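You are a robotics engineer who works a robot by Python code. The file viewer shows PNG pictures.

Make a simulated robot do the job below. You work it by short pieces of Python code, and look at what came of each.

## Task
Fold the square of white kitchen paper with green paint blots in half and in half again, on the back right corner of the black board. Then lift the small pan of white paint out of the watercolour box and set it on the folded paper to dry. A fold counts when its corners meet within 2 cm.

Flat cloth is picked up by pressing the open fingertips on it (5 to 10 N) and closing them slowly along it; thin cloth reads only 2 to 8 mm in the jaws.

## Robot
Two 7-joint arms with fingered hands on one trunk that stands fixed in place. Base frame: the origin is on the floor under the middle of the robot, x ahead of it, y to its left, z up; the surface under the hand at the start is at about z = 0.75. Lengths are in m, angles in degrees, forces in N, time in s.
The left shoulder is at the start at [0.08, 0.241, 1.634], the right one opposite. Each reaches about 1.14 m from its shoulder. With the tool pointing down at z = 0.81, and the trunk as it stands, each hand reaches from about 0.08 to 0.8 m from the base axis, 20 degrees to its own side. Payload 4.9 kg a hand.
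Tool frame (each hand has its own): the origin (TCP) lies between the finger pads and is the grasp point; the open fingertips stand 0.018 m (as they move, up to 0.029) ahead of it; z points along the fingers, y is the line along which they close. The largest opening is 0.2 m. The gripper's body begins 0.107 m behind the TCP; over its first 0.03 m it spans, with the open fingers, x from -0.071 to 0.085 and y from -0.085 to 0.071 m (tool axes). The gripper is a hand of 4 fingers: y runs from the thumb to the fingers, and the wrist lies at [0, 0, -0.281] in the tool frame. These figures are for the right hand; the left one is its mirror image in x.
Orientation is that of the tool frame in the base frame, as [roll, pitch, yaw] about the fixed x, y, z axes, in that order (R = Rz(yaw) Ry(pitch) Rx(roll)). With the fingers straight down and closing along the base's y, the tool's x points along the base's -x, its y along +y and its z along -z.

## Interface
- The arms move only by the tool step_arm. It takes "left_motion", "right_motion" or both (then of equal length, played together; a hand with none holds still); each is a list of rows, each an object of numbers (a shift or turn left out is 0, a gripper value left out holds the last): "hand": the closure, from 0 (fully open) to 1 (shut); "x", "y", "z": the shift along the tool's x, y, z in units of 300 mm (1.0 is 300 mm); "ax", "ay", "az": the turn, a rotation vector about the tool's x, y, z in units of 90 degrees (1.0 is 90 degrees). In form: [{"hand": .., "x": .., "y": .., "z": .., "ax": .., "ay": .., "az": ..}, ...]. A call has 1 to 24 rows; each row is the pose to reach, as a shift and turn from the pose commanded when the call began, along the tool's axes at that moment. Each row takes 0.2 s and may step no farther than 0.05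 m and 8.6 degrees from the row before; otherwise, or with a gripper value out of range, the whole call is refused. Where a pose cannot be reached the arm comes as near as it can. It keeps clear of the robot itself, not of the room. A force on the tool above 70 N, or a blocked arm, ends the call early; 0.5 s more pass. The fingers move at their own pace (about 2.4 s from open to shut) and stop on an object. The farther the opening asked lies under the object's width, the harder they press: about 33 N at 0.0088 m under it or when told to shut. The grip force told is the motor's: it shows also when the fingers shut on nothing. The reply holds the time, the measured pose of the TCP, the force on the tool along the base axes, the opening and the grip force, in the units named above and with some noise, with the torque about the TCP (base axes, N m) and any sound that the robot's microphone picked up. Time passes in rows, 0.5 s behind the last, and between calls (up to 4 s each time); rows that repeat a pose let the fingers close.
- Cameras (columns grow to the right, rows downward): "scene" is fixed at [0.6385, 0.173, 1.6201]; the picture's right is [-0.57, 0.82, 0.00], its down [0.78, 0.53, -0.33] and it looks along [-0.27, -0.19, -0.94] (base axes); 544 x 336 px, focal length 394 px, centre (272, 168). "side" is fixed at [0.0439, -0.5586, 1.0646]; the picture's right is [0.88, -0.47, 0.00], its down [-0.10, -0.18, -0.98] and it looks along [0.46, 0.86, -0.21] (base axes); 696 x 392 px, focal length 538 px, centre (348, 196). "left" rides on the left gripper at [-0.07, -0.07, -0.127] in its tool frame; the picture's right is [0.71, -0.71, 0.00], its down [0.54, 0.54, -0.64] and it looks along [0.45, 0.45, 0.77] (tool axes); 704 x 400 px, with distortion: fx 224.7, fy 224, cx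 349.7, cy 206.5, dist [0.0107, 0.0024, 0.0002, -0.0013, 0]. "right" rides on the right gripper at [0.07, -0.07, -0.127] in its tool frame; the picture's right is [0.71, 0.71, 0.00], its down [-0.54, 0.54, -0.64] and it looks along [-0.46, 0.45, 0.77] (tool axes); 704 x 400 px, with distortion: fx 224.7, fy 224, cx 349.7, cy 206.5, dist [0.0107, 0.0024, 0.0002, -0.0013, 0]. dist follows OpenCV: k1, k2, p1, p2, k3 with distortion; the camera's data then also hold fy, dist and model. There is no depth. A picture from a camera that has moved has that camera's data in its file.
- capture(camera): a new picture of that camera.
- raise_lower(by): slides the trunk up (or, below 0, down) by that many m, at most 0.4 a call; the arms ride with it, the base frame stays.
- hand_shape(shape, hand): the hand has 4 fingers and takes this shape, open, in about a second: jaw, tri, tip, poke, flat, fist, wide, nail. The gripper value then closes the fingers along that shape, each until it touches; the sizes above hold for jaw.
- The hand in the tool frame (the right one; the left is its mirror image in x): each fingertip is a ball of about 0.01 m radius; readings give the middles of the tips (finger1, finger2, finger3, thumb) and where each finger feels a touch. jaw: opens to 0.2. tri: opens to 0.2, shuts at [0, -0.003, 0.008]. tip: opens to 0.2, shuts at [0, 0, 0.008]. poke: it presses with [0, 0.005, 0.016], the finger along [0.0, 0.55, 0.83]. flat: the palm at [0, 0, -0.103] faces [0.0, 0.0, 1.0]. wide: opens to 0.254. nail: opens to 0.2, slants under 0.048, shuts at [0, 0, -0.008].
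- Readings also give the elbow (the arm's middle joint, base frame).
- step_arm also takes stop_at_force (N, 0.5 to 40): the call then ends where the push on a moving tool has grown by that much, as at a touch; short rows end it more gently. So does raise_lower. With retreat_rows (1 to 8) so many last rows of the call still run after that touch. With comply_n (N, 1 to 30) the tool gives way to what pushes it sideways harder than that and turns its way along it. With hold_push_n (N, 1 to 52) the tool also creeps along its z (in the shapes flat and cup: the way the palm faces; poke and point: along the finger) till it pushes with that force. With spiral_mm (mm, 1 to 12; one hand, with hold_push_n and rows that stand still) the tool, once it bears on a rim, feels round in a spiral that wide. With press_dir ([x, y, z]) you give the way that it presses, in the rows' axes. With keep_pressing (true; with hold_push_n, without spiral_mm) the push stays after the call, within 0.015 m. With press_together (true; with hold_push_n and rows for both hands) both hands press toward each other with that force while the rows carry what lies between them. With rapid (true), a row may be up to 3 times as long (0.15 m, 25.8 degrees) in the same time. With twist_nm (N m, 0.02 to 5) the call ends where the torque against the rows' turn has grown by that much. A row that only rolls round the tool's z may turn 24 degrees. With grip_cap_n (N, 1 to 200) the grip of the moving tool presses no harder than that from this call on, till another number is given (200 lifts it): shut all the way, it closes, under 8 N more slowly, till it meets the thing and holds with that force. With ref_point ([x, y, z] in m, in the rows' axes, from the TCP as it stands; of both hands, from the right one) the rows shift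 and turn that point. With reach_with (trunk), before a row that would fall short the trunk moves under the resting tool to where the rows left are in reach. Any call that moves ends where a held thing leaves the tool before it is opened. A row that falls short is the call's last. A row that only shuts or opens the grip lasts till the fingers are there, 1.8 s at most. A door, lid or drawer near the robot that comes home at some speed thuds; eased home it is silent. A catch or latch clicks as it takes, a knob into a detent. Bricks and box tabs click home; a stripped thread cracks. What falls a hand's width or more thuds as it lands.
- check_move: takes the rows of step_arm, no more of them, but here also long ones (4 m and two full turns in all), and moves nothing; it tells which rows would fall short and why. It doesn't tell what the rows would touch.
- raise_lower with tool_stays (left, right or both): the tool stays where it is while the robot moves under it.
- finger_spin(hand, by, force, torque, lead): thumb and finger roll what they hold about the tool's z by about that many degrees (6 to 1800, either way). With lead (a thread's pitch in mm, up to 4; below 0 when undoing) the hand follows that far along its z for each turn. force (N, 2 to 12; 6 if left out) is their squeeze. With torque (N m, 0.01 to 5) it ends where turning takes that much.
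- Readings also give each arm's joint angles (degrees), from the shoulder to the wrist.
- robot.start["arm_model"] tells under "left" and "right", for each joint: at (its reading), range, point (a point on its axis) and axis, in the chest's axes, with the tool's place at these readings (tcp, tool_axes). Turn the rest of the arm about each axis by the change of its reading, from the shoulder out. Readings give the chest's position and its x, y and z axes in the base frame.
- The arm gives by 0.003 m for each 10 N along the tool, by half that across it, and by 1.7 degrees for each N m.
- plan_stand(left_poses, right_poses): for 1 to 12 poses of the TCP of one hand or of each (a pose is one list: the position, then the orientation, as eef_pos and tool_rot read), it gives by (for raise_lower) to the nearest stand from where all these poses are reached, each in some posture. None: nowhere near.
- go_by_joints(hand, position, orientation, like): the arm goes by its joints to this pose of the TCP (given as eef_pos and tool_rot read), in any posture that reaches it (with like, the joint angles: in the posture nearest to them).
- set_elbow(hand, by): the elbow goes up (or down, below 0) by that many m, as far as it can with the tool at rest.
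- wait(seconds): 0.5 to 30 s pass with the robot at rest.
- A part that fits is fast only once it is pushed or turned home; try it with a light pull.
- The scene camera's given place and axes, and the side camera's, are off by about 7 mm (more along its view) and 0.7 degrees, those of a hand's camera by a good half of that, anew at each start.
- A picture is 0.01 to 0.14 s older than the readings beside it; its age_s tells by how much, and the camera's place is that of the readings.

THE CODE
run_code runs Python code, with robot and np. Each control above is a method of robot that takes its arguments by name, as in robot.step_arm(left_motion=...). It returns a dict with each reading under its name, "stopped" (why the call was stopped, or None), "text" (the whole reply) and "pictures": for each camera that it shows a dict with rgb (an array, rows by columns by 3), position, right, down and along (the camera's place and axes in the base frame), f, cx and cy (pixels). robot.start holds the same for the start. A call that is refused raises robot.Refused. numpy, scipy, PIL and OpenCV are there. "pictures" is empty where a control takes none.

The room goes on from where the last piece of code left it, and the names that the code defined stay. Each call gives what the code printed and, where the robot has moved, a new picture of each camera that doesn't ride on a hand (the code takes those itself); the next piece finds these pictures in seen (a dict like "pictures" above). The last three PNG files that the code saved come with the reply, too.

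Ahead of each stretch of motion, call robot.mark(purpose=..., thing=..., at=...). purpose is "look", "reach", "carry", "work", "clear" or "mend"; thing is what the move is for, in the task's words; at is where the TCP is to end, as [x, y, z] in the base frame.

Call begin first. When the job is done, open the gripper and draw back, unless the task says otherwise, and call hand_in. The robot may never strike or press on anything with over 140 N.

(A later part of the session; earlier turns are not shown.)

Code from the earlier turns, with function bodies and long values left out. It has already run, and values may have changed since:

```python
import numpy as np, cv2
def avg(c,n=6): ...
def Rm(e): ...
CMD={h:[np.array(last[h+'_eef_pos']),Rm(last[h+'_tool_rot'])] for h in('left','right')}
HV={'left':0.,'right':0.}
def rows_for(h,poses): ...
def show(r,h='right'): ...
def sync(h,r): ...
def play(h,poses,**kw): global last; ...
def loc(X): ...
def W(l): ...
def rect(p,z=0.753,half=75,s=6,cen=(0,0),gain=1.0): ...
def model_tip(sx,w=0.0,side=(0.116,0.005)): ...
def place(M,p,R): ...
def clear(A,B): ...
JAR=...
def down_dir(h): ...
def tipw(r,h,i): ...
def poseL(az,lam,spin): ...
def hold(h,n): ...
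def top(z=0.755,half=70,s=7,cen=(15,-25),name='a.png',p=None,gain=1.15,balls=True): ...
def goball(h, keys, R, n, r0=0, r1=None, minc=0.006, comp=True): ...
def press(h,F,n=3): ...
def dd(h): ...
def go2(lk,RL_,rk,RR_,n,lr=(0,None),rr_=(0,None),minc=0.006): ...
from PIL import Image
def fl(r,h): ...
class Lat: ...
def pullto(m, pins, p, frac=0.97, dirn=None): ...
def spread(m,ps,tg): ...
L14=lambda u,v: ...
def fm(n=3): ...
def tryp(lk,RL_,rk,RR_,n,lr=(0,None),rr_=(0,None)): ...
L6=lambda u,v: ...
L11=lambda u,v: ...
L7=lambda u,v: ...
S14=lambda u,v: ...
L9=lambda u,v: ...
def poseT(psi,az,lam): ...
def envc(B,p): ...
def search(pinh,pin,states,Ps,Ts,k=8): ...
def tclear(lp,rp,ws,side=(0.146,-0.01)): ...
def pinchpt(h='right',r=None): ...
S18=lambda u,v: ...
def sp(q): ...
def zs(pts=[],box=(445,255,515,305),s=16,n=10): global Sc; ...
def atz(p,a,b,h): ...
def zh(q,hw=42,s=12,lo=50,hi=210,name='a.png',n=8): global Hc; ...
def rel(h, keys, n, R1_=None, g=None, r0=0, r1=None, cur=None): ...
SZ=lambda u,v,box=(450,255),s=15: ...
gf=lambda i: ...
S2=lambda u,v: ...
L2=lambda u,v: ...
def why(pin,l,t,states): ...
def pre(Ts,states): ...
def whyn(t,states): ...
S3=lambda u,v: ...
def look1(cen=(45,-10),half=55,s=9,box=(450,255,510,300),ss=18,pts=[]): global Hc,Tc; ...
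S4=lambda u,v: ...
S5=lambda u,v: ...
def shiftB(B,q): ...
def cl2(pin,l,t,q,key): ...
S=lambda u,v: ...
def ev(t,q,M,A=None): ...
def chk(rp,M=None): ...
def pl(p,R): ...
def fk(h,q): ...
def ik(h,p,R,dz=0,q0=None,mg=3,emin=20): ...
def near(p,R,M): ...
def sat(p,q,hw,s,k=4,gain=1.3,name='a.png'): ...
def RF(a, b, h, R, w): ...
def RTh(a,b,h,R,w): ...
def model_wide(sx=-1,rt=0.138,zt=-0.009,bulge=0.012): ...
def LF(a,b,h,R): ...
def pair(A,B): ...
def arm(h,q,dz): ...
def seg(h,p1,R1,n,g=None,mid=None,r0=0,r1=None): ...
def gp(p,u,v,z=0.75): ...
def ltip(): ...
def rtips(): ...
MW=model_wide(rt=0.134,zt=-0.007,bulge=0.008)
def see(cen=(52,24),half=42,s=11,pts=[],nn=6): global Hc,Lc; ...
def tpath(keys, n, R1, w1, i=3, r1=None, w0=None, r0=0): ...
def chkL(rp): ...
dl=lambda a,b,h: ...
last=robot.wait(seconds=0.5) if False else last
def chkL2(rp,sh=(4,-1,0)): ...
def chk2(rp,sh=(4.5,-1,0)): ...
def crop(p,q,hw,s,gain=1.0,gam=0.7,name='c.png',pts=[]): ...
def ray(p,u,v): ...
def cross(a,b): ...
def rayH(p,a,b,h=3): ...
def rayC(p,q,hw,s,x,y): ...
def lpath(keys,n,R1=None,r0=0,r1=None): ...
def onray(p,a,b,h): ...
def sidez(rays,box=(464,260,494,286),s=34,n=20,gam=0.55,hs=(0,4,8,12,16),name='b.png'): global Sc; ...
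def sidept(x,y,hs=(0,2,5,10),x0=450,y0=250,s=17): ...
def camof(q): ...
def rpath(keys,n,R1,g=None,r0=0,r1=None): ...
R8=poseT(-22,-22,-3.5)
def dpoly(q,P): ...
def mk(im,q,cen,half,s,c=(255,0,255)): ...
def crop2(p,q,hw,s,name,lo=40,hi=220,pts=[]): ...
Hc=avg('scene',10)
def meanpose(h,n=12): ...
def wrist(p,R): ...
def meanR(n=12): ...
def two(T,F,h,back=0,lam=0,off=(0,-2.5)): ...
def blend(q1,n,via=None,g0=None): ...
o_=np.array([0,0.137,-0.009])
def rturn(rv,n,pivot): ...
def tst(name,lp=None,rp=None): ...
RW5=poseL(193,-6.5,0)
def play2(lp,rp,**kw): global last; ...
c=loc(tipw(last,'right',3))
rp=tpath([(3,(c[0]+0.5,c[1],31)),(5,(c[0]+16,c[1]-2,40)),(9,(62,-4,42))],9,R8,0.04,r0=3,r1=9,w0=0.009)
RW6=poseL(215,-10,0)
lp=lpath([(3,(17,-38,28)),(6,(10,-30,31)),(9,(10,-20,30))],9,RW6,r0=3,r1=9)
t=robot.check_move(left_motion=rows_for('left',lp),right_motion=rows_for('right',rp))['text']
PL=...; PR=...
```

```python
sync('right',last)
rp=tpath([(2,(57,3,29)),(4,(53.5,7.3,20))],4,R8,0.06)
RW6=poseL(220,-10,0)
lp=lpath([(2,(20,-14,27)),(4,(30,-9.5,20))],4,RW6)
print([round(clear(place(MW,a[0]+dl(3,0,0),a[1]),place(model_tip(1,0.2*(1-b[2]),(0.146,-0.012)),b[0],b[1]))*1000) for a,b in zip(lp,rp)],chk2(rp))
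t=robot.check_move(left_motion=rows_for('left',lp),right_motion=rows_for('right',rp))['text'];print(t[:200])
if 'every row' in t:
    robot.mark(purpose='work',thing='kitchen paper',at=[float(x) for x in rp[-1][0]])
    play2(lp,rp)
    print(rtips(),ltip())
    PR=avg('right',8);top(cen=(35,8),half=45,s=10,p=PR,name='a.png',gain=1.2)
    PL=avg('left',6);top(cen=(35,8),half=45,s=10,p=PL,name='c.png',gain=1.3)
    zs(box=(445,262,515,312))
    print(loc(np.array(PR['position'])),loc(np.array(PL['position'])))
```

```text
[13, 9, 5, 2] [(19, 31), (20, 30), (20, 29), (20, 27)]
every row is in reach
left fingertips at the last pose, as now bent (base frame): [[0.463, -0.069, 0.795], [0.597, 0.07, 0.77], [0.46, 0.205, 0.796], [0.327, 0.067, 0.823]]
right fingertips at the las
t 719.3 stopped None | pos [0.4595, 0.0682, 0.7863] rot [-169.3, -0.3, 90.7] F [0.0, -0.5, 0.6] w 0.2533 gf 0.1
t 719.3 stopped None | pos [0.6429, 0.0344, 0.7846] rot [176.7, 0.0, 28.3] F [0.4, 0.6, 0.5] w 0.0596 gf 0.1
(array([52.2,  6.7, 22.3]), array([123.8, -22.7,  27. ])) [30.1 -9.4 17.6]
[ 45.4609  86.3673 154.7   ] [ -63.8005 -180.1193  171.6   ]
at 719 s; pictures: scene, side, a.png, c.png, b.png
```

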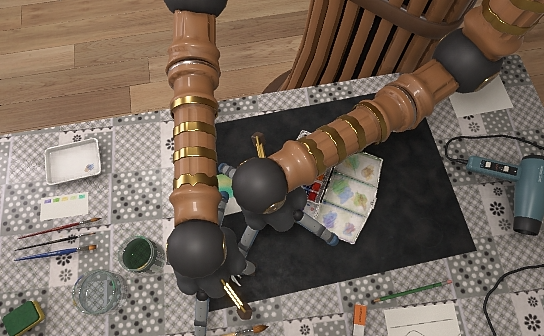

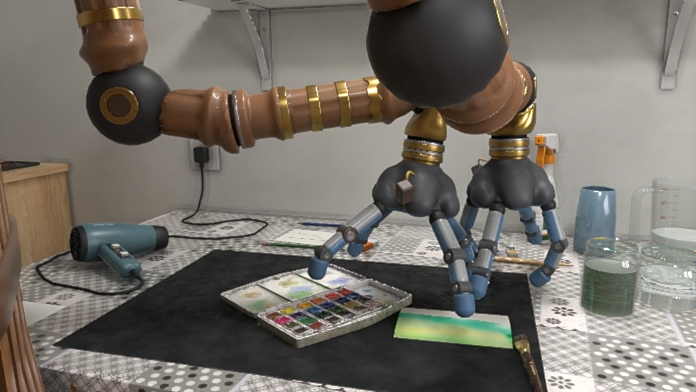

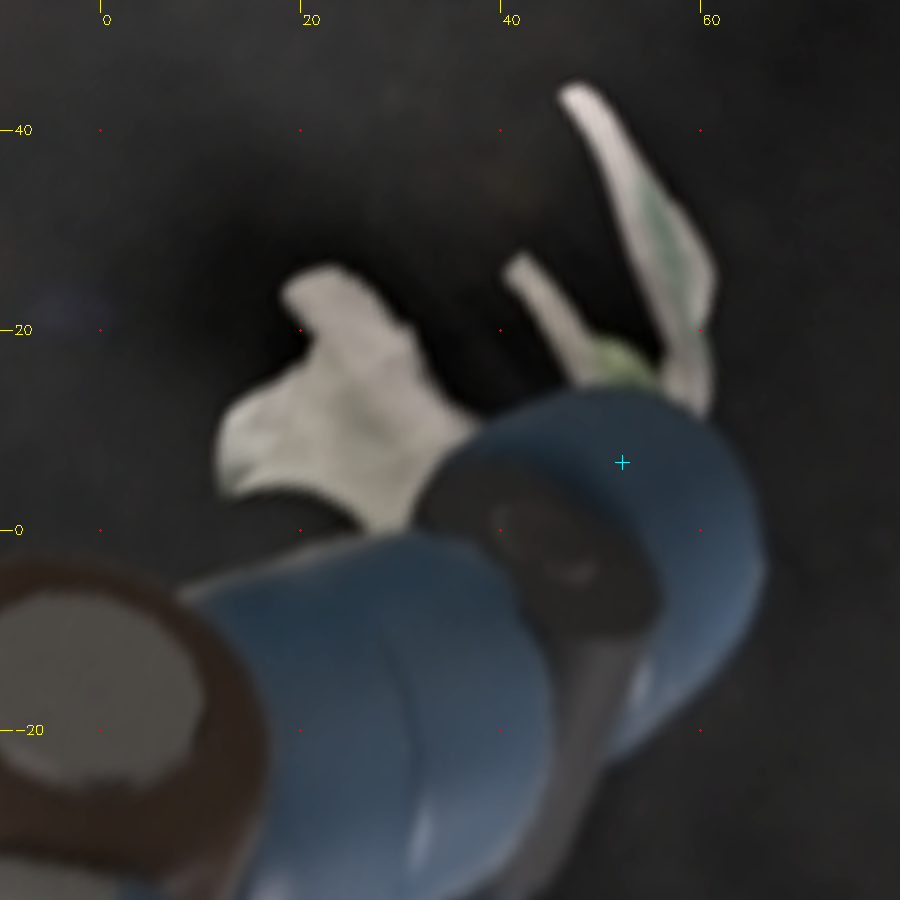

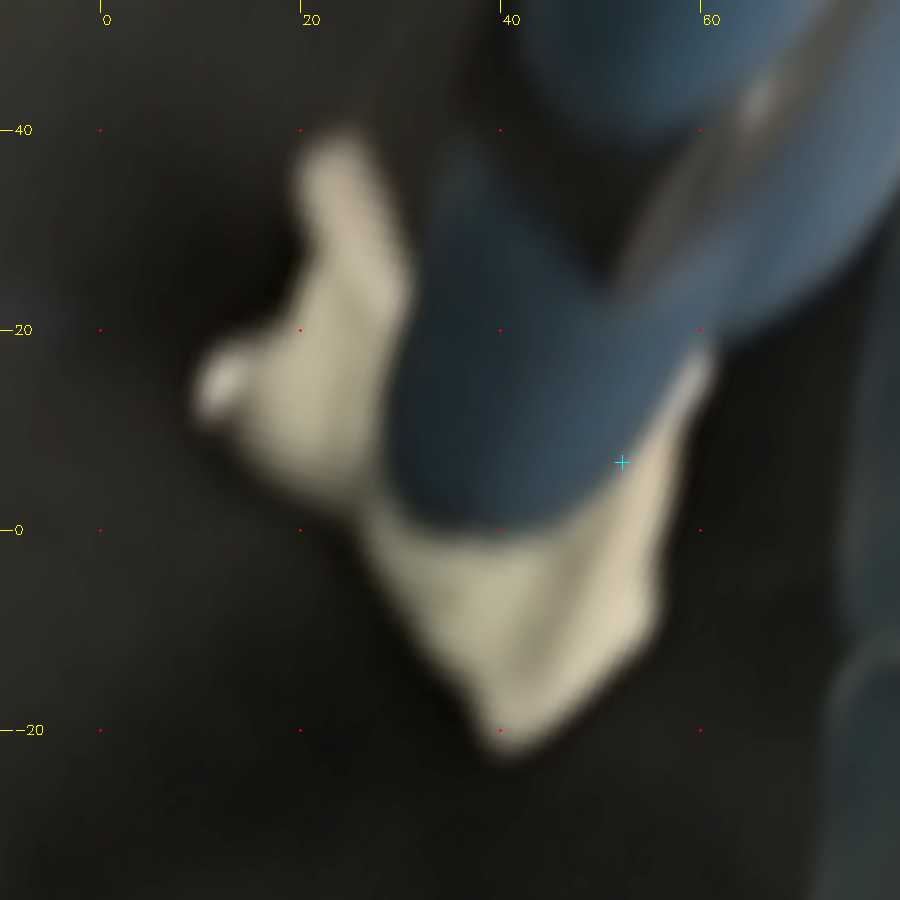

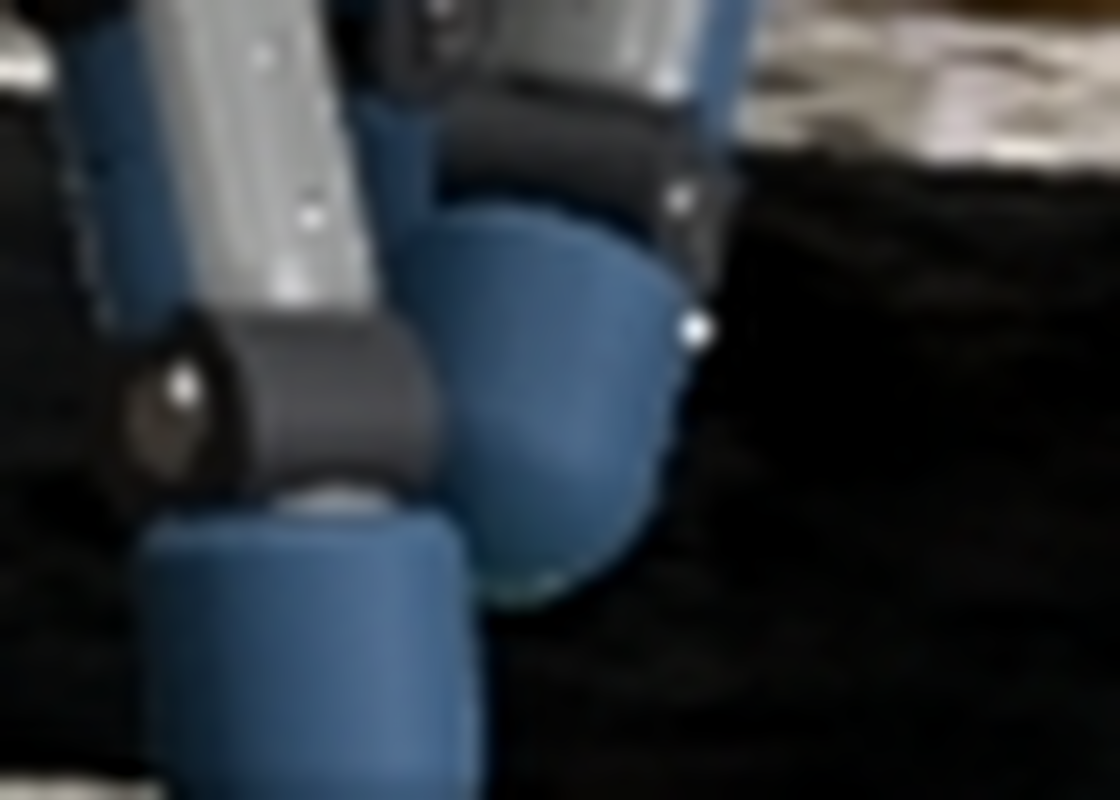

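```python
p0,R0=CMD['right']
rp=[(p0+dl(0.7,0.5,-2),R0,None),(p0+dl(1.4,1.0,-5.5),R0,None),(p0+dl(1.7,1.2,-8),R0,None)]
lp=lpath([(2,(30,-15,20)),(3,(30,-15.5,18))],3)
play2(lp,rp)
r=play('right',hold('right',5),hold_push_n=16,press_dir=down_dir('right'),keep_pressing=True)
print(rtips())
lp=lpath([(2,(30,-15.5,12)),(5,(28,-17,1))],5)
play('left',lp)
print(rtips(),ltip(),last['left_ft_force'],last['right_ft_force'],[loc(tipw(last,'left',i)).round(0) for i in range(4)])
PR=avg('right',8);top(cen=(35,8),half=45,s=10,p=PR,name='a.png',gain=1.2)
PL=avg('left',6);top(cen=(35,8),half=45,s=10,p=PL,name='c.png',gain=1.3)
```

```text
t 720.4 stopped None | pos [0.4547, 0.0624, 0.7845] rot [-169.4, -0.2, 90.7] F [0.2, -0.6, -0.3] w 0.2533 gf 0.0
t 720.4 stopped None | pos [0.6461, 0.0343, 0.7764] rot [176.7, -0.1, 28.3] F [-0.1, -0.4, -0.3] w 0.0596 gf 0.0
t 721.9 stopped None | pos [0.6473, 0.0349, 0.7722] rot [177.7, -0.4, 28.5] F [-2.5, 0.1, 17.6] w 0.0604 gf 0.0
(array([56.3, 10.5, 10.9]), array([126.9, -19.4,  13.9]))
t 723.4 stopped None | pos [0.4538, 0.0628, 0.7711] rot [-171.3, -0.3, 90.8] F [-2.4, -1.5, 8.3] w 0.2534 gf 0.2
(array([56. ,  9.5, 12.2]), array([127.6, -20.2,  15.8])) [ 30.5 -15.5   7.9] [-2.4, -1.5, 8.3] [-1.1, -1.5, 17.7] [array([  13., -210.,   27.]), array([ 31., -15.,   8.]), array([-164.,    0.,   29.]), array([-178., -192.,   52.])]
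at 723 s; pictures: scene, side, a.png, c.png
```

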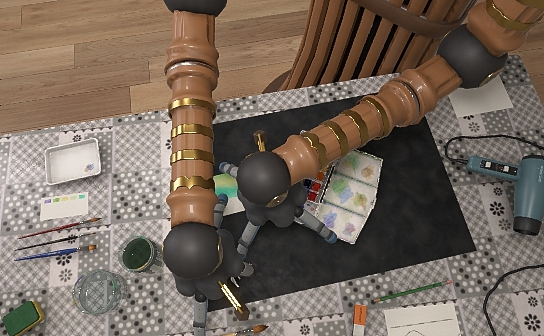

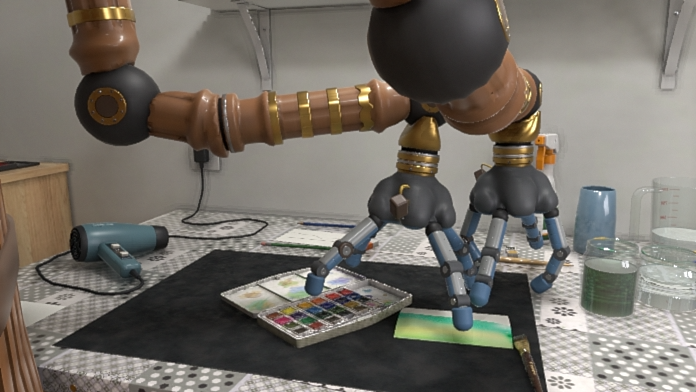

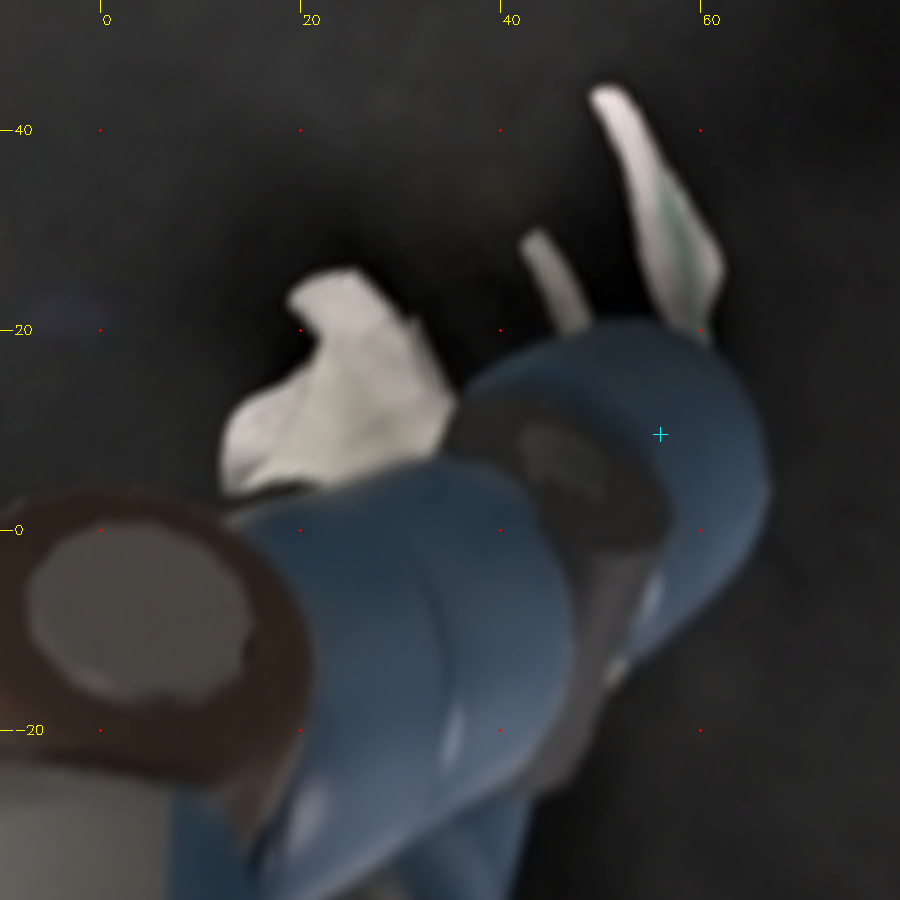

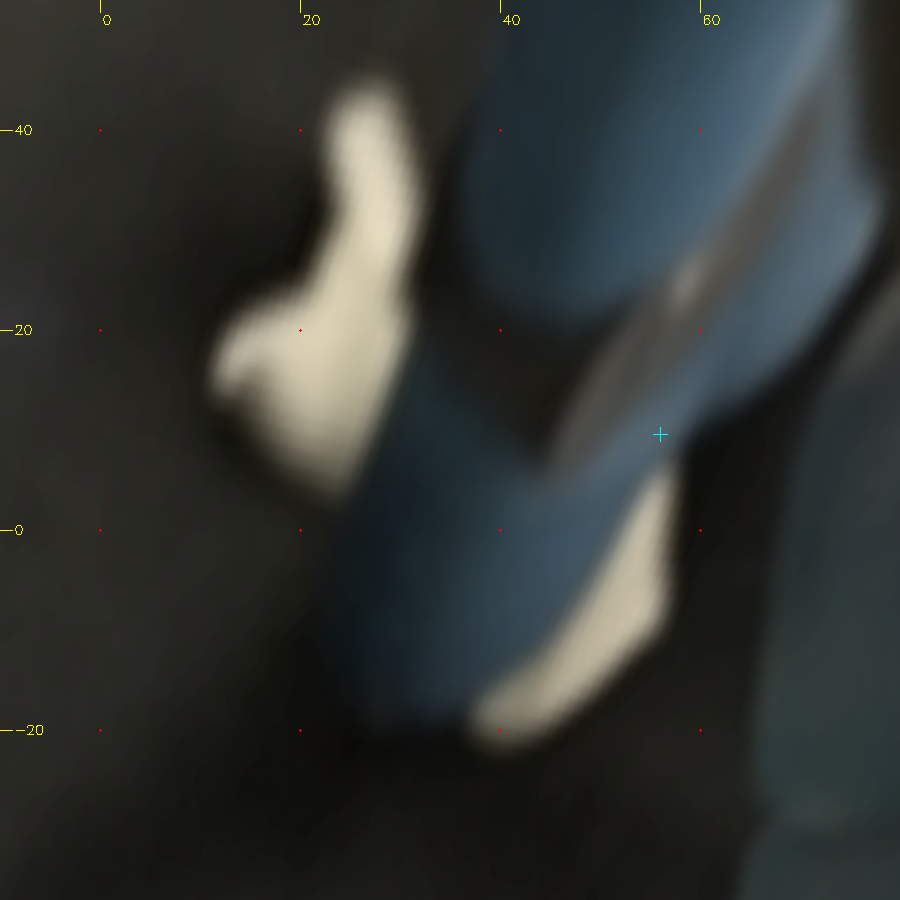

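```python
lp=lpath([(2,(29,-16,15)),(4,(34,-12.5,13)),(7,(32.3,-13.8,0))],7)
play('left',lp)
print(ltip(),last['left_ft_force'])
Hh=np.array([51,6.5])-np.array([6.3,5.7]);L0=np.array([32.3,-13.8])
def arc(t0,t1,n,az0,k=0.9,rad=0):
    out=[]
    for j in range(1,n+1):
        t=t0+(t1-t0)*j/n;a=np.radians(-t);v=L0-Hh;v=v*(1+rad*t/45/np.linalg.norm(v))
        q=Hh+np.array([np.cos(a)*v[0]-np.sin(a)*v[1],np.sin(a)*v[0]+np.cos(a)*v[1]])
        R=poseL(az0-k*t,-10,0);out.append((W((q[0],q[1],0))-R@o_,R,None))
    return out
lp=arc(0,24,6,220,rad=3)
Bm=place(model_tip(1,0.06,(0.146,-0.012)),np.array(last['right_eef_pos']),Rm(last['right_tool_rot']))
print([round(clear(place(MW,q[0]+dl(5,4,6),q[1]),Bm)*1000) for q in arc(0,55,8,220,rad=3)])
t=robot.check_move(left_motion=rows_for('left',arc(0,55,14,220,rad=3)))['text'];print(t[:200])
if 'every row' in t:
    play('left',lp)
    print(rtips(),ltip(),last['left_ft_force'],last['right_ft_force'],last['right_torque'])
PR=avg('right',8);top(cen=(35,15),half=45,s=10,p=PR,name='a.png',gain=1.2)
PL=avg('left',6);top(cen=(35,15),half=45,s=10,p=PL,name='c.png',gain=1.3)
```

```text
t 725.3 stopped None | pos [0.4597, 0.0619, 0.7705] rot [-171.6, -0.2, 90.7] F [-3.1, 0.2, 10.5] w 0.2534 gf 0.1
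[ 36.2 -12.7   8.3] [-3.1, 0.2, 10.5]
[4, 3, 2, 1, -1, -2, -3, -5]
every row is in reach
left fingertips at the last pose, as now bent (base frame): [[0.406, 0.096, 0.776], [0.6, 0.082, 0.751], [0.612, 0.276, 0.775], [0.421, 0.287, 0.803]]
t 727.0 stopped None | pos [0.4689, 0.1209, 0.7717] rot [-171.3, 0.1, 68.5] F [0.2, -1.3, 5.3] w 0.2534 gf 0.0
(array([55.6, 10.1, 11.7]), array([127.5, -19.8,  15.4])) [31.2 -9.   7.1] [0.2, -1.3, 5.3] [1.1, 1.6, 15.8] [0.55, 0.29, 0.0]
at 727 s; pictures: scene, side, a.png, c.png
```

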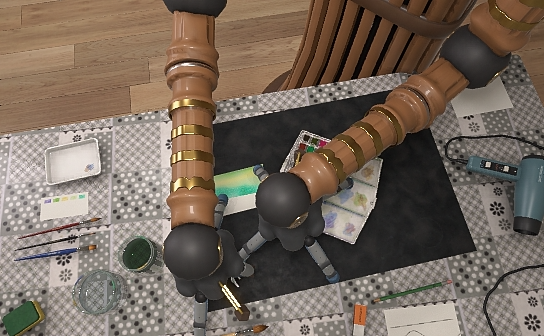

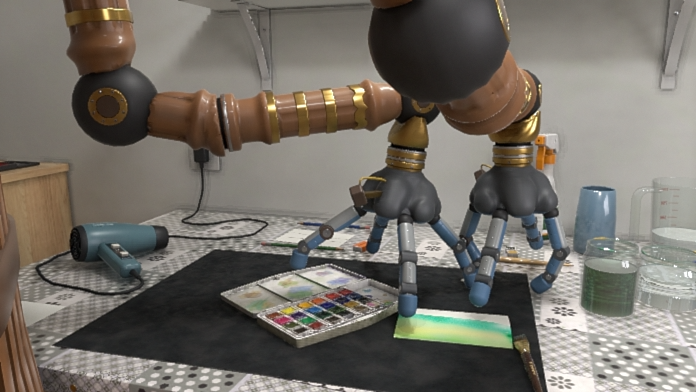

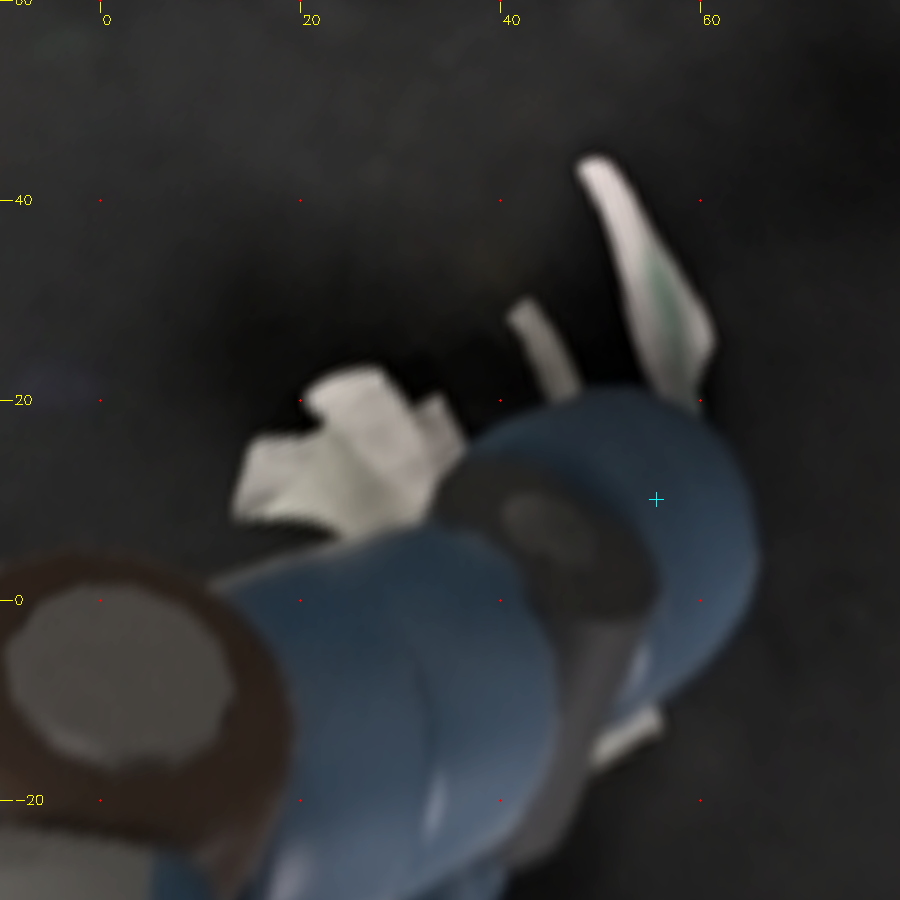

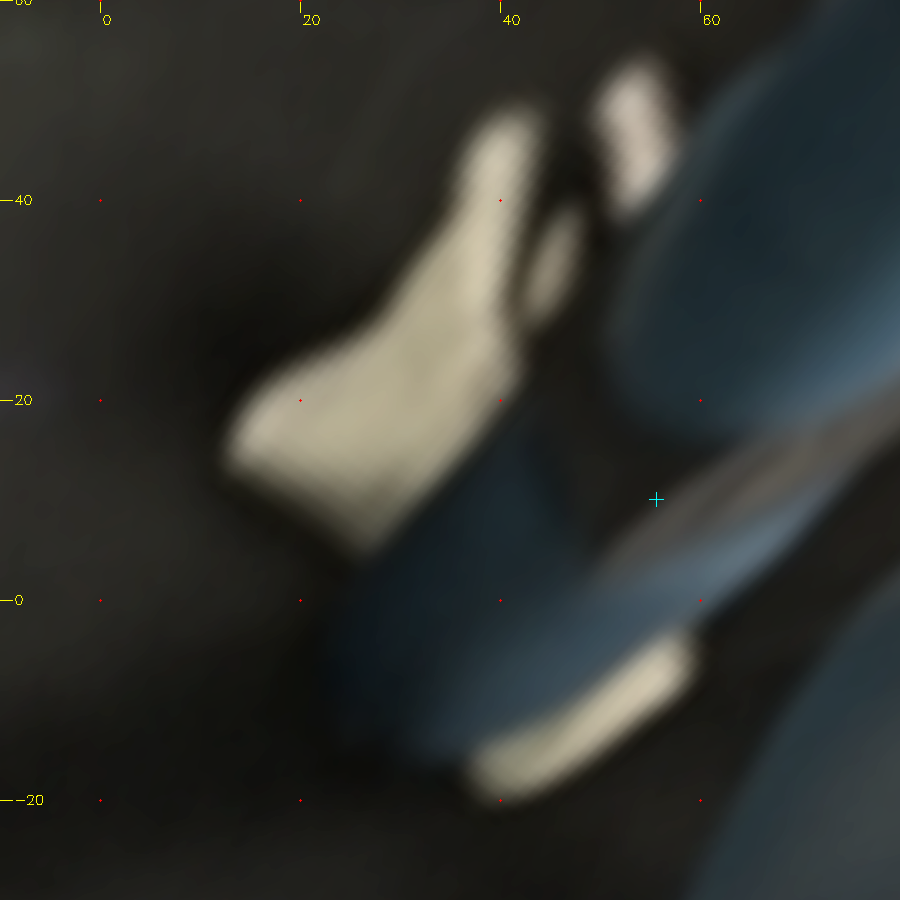

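```python
print(loc(CMD['left'][0]+CMD['left'][1]@o_))
RW7=poseL(152,-9,0)
lp=lpath([(2,(24,-6,20)),(4,(20,-4,33)),(8,(19,4,36)),(10,(21,9,33))],10,RW7,r0=1,r1=9)
print([round(clear(place(MW,q[0]+dl(3,2,0),q[1]),Bm)*1000) for q in lp])
Lp=(W((21,11,0))-RW7@o_,RW7)
print([loc(Lp[0]+Lp[1]@np.array(t)).round(0) for t in last['left_fingertips']],wrist(*Lp))
Am=place(MW,Lp[0]+dl(3,2,6),RW7)
for T_,F_ in (((54,13),(53,-8)),((43,-4),(42,-25))):
    for back in (0,2,4):
        q=two(T_,F_,12,back,off=(0,0));B_=place(model_tip(1,0.001,(0.146,-0.012)),q[0],q[1])
        print(T_,back,round(clear(Am,B_)*1000),round(clear(B_,JAR)*1000),wrist(q[0],q[1]),[loc(q[0]+q[1]@np.array([s*0.145,0,-0.012])).round(0) for s in(1,-1)])
tst('L',lp+[(Lp[0],RW7,None)])
im=rect(Hc,0.755,150,3,(-90,120),1.0);Image.fromarray(im).save('a.png')
```

```text
[25.9915 -8.187   0.    ]
[3, 2, 2, 2, 1, -1, -3, -5, -7, -9]
[array([-164.,  -47.,   21.]), array([23.,  9., -1.]), array([-34., 196.,  22.]), array([-218.,  137.,   46.])] [-61.  55. 290.]
(54, 13) 0 7 10 [ 54.   2. 301.] [array([198.,  -4.,  32.]), array([-91.,   9.,  32.])]
(54, 13) 2 8 10 [ 64.   2. 301.] [array([199.,  -4.,  27.]), array([-91.,   9.,  37.])]
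(54, 13) 4 7 10 [ 74.   2. 300.] [array([199.,  -4.,  22.]), array([-90.,   9.,  42.])]
(43, -4) 0 0 1 [ 43. -14. 301.] [array([187., -21.,  32.]), array([-102.,   -8.,   32.])]
(43, -4) 2 0 1 [ 53. -15. 301.] [array([188., -21.,  27.]), array([-102.,   -8.,   37.])]
(43, -4) 4 1 2 [ 63. -15. 300.] [array([188., -21.,  22.]), array([-101.,   -8.,   42.])]
L | ['every row is in reach']
at 727 s; pictures: scene, side, a.png
```

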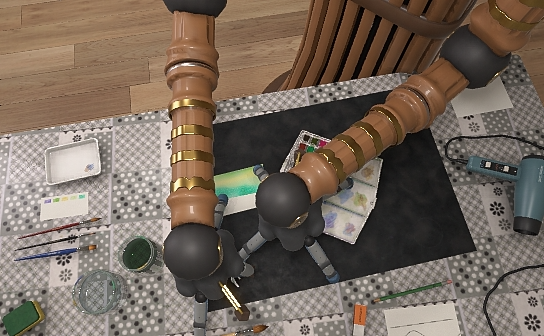

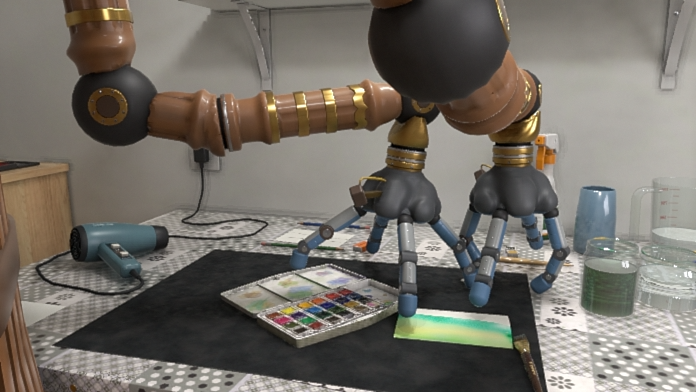

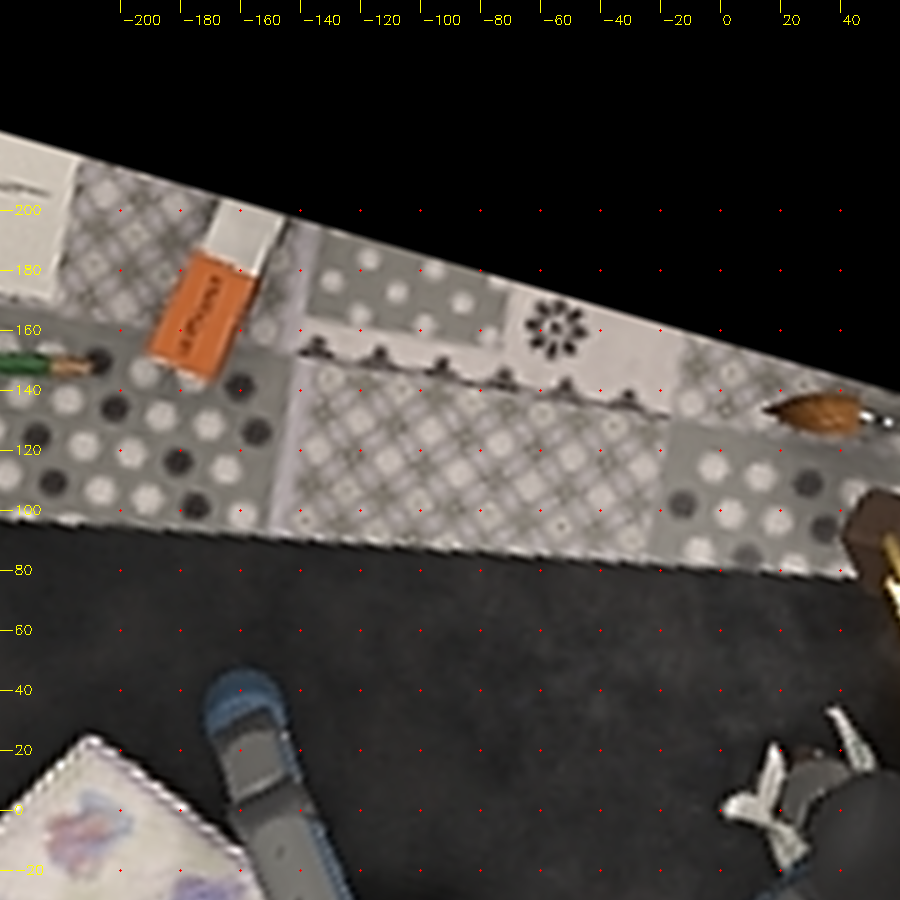

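```python
lp=lpath([(2,(24,-8,18)),(4,(8,-6,34)),(8,(-22,22,42))],8,poseL(170,-9,0),r0=2,r1=8)
print([round(clear(place(MW,q[0]+dl(3,2,0),q[1]),Bm)*1000) for q in lp])
robot.mark(purpose='work',thing='kitchen paper',at=[float(x) for x in lp[-1][0]])
play('left',lp)
print([l for l in last['text'].split('\n') if 'reach' in l])
p0,R0=CMD['right']
rp=[(p0+dl(-12*j/6,18*j/6,0),R0,None) for j in range(1,7)]
print(chk2(rp,(3,2,0)))
play('right',rp,hold_push_n=8,press_dir=down_dir('right'))
print(rtips())
PR=avg('right',6);top(cen=(25,30),half=45,s=10,p=PR,name='a.png',gain=1.2)
PL=avg('left',6);top(cen=(25,30),half=45,s=10,p=PL,name='c.png',gain=1.3)
```

```text
[4, 4, 7, 11, 13, 16, 21, 28]
t 729.0 stopped None | pos [0.4869, 0.2312, 0.8074] rot [-170.7, 0.6, 40.5] F [-0.8, -0.1, 0.0] w 0.2534 gf 0.0
[]
[(26, 29), (24, 32), (22, 35), (21, 38), (20, 41), (19, 44)]
t 730.7 stopped None | pos [0.6483, 0.0547, 0.7741] rot [177.0, 0.0, 28.4] F [-0.4, -2.5, 7.7] w 0.0606 gf 0.1
(array([43.2, 26.8, 12. ]), array([115.2,  -3.5,  16.3]))
at 731 s; pictures: scene, side, a.png, c.png
```

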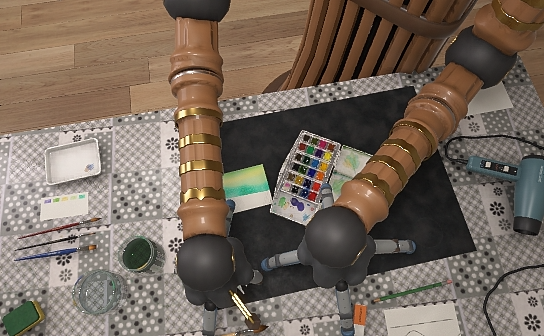

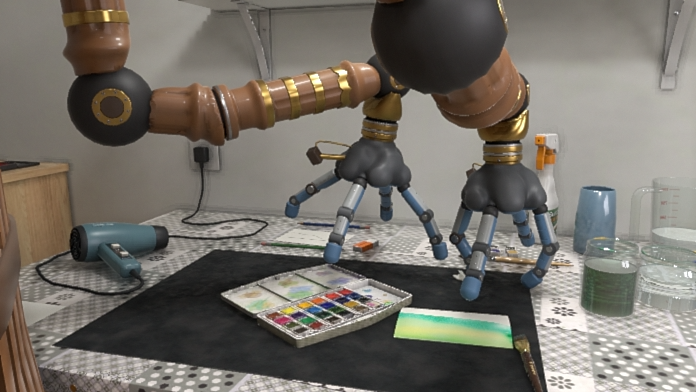

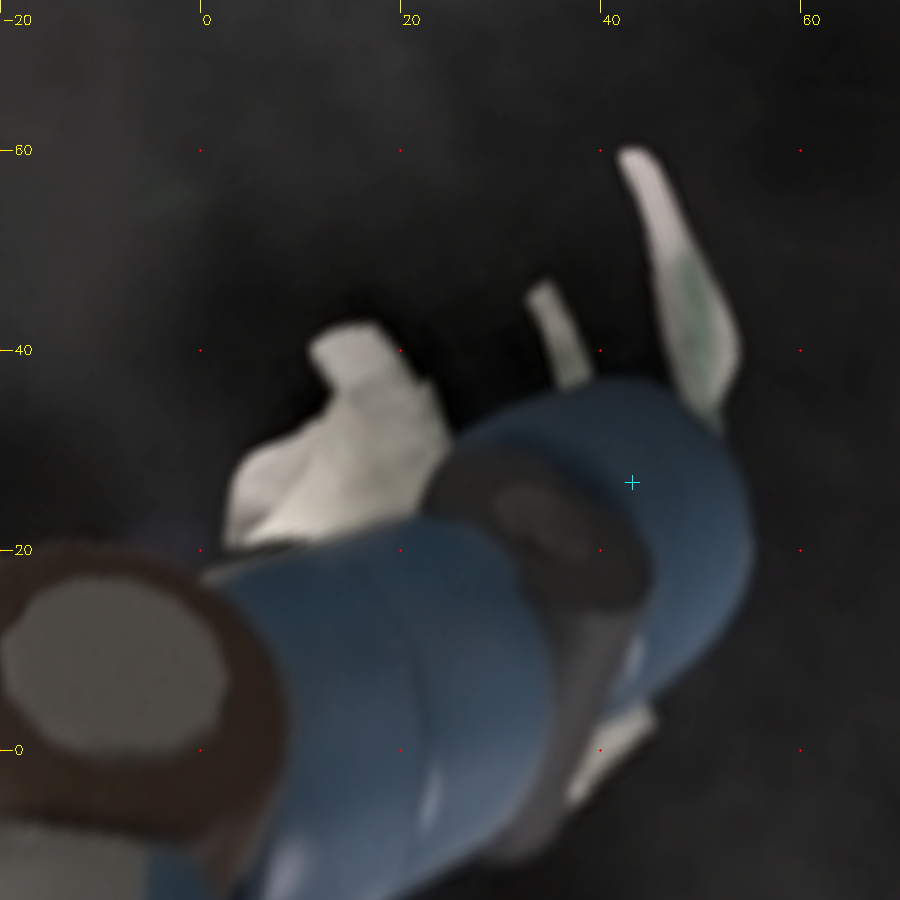

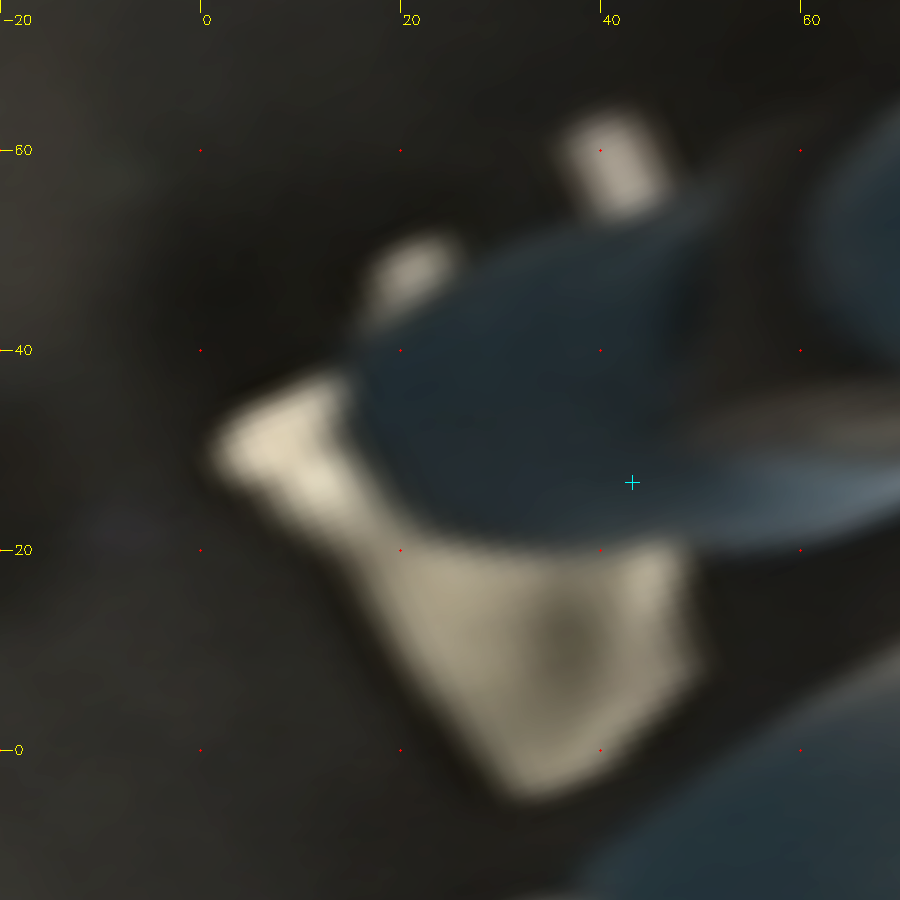

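```python
c=loc(tipw(last,'right',3))
up=tpath([(4,(c[0]+0.5,c[1],36))],4,CMD['right'][1],0.06)
sv=CMD['right'];CMD['right']=[up[-1][0],up[-1][1]]
q=two((46.5,29),(45,8),36,2,off=(0,0))
rp=up+blend(q,12,g0=up[-1][2])
CMD['right']=sv
lp=lpath([(6,(-22,22,42)),(16,(-14,34,42))],16,RW7,r0=5,r1=16)
print([(round(clear(place(MW,a[0]+dl(3,2,0),a[1]),Bq)*1000),round(clear(Bq,JAR)*1000)) for a,b in zip(lp,rp) for Bq in [place(model_tip(1,0.2*(1-b[2]),(0.146,-0.012)),b[0],b[1])]])
t=robot.check_move(left_motion=rows_for('left',lp),right_motion=rows_for('right',rp))['text'];print(t[:300])
```

```text
[(19, 43), (21, 43), (22, 43), (24, 44), (26, 47), (30, 52), (34, 57), (38, 63), (42, 71), (40, 79), (29, 79), (20, 64), (12, 48), (5, 34), (0, 23), (3, 25)]
every row is in reach
left fingertips at the last pose, as now bent (base frame): [[0.412, 0.204, 0.816], [0.59, 0.131, 0.793], [0.664, 0.309, 0.814], [0.486, 0.381, 0.84]]
right fingertips at the last pose, as now bent (base frame): [[0.732, -0.019, 0.801], [0.599, 0.054, 0.784], [0.521, 0.181, 0.8
at 731 s; pictures: scene, side
```

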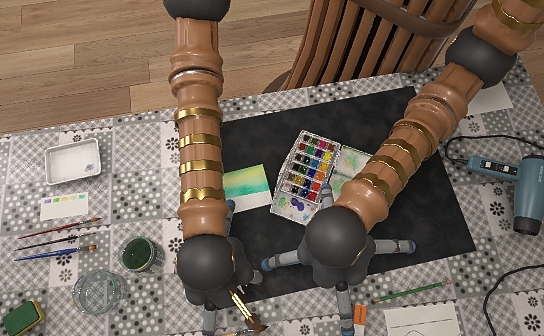

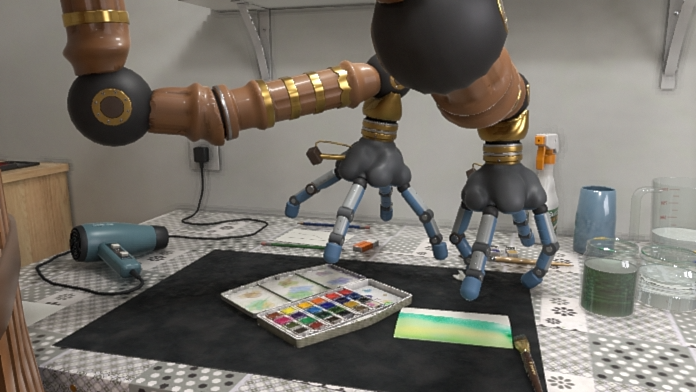

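```python
lp=lpath([(5,(-22,26,42)),(12,(-12,56,40)),(16,(-6,58,38))],16,RW7,r0=3,r1=14)
cl=[(round(clear(place(MW,a[0]+dl(3,2,0),a[1]),Bq)*1000),round(clear(Bq,JAR)*1000)) for a,b in zip(lp,rp) for Bq in [place(model_tip(1,0.2*(1-b[2]),(0.146,-0.012)),b[0],b[1])]];print(cl)
t=robot.check_move(left_motion=rows_for('left',lp),right_motion=rows_for('right',rp))['text'];print(t[:100])
if 'every row' in t and min(min(c) for c in cl)>10:
    robot.mark(purpose='work',thing='kitchen paper',at=[float(x) for x in rp[-1][0]])
    play2(lp,rp)
    print(rtips(),ltip())
    PR=avg('right',8);top(cen=(25,28),half=45,s=10,p=PR,name='a.png',gain=1.2)
    PL=avg('left',6);top(cen=(25,28),half=45,s=10,p=PL,name='c.png',gain=1.3)
    zs(box=(440,255,510,305))
    print(loc(np.array(PR['position'])),loc(np.array(PL['position'])))
```

```text
[(19, 43), (20, 43), (22, 43), (23, 44), (25, 47), (27, 52), (29, 57), (31, 63), (33, 71), (35, 79), (36, 79), (38, 64), (38, 48), (35, 34), (28, 23), (29, 25)]
every row is in reach
left fingertips at the last pose, as now bent (base frame): [[0.433, 0.217, 0.
t 734.4 stopped None | pos [0.5585, 0.271, 0.8021] rot [-170.6, 0.3, 22.7] F [0.4, -0.2, -0.3] w 0.2534 gf 0.0
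t 734.4 stopped None | pos [0.6259, 0.0826, 0.7925] rot [179.6, 1.5, -43.4] F [-0.3, 0.1, 0.5] w 0.0002 gf 9.4
(array([44.8, 26.2, 31.2]), array([44. , 10.1, 31.7])) [-6.6 57.5 36.8]
[123.4777  83.4477 163.5   ] [-201.148    83.1572  185.9   ]
at 734 s; pictures: scene, side, a.png, c.png, b.png
```

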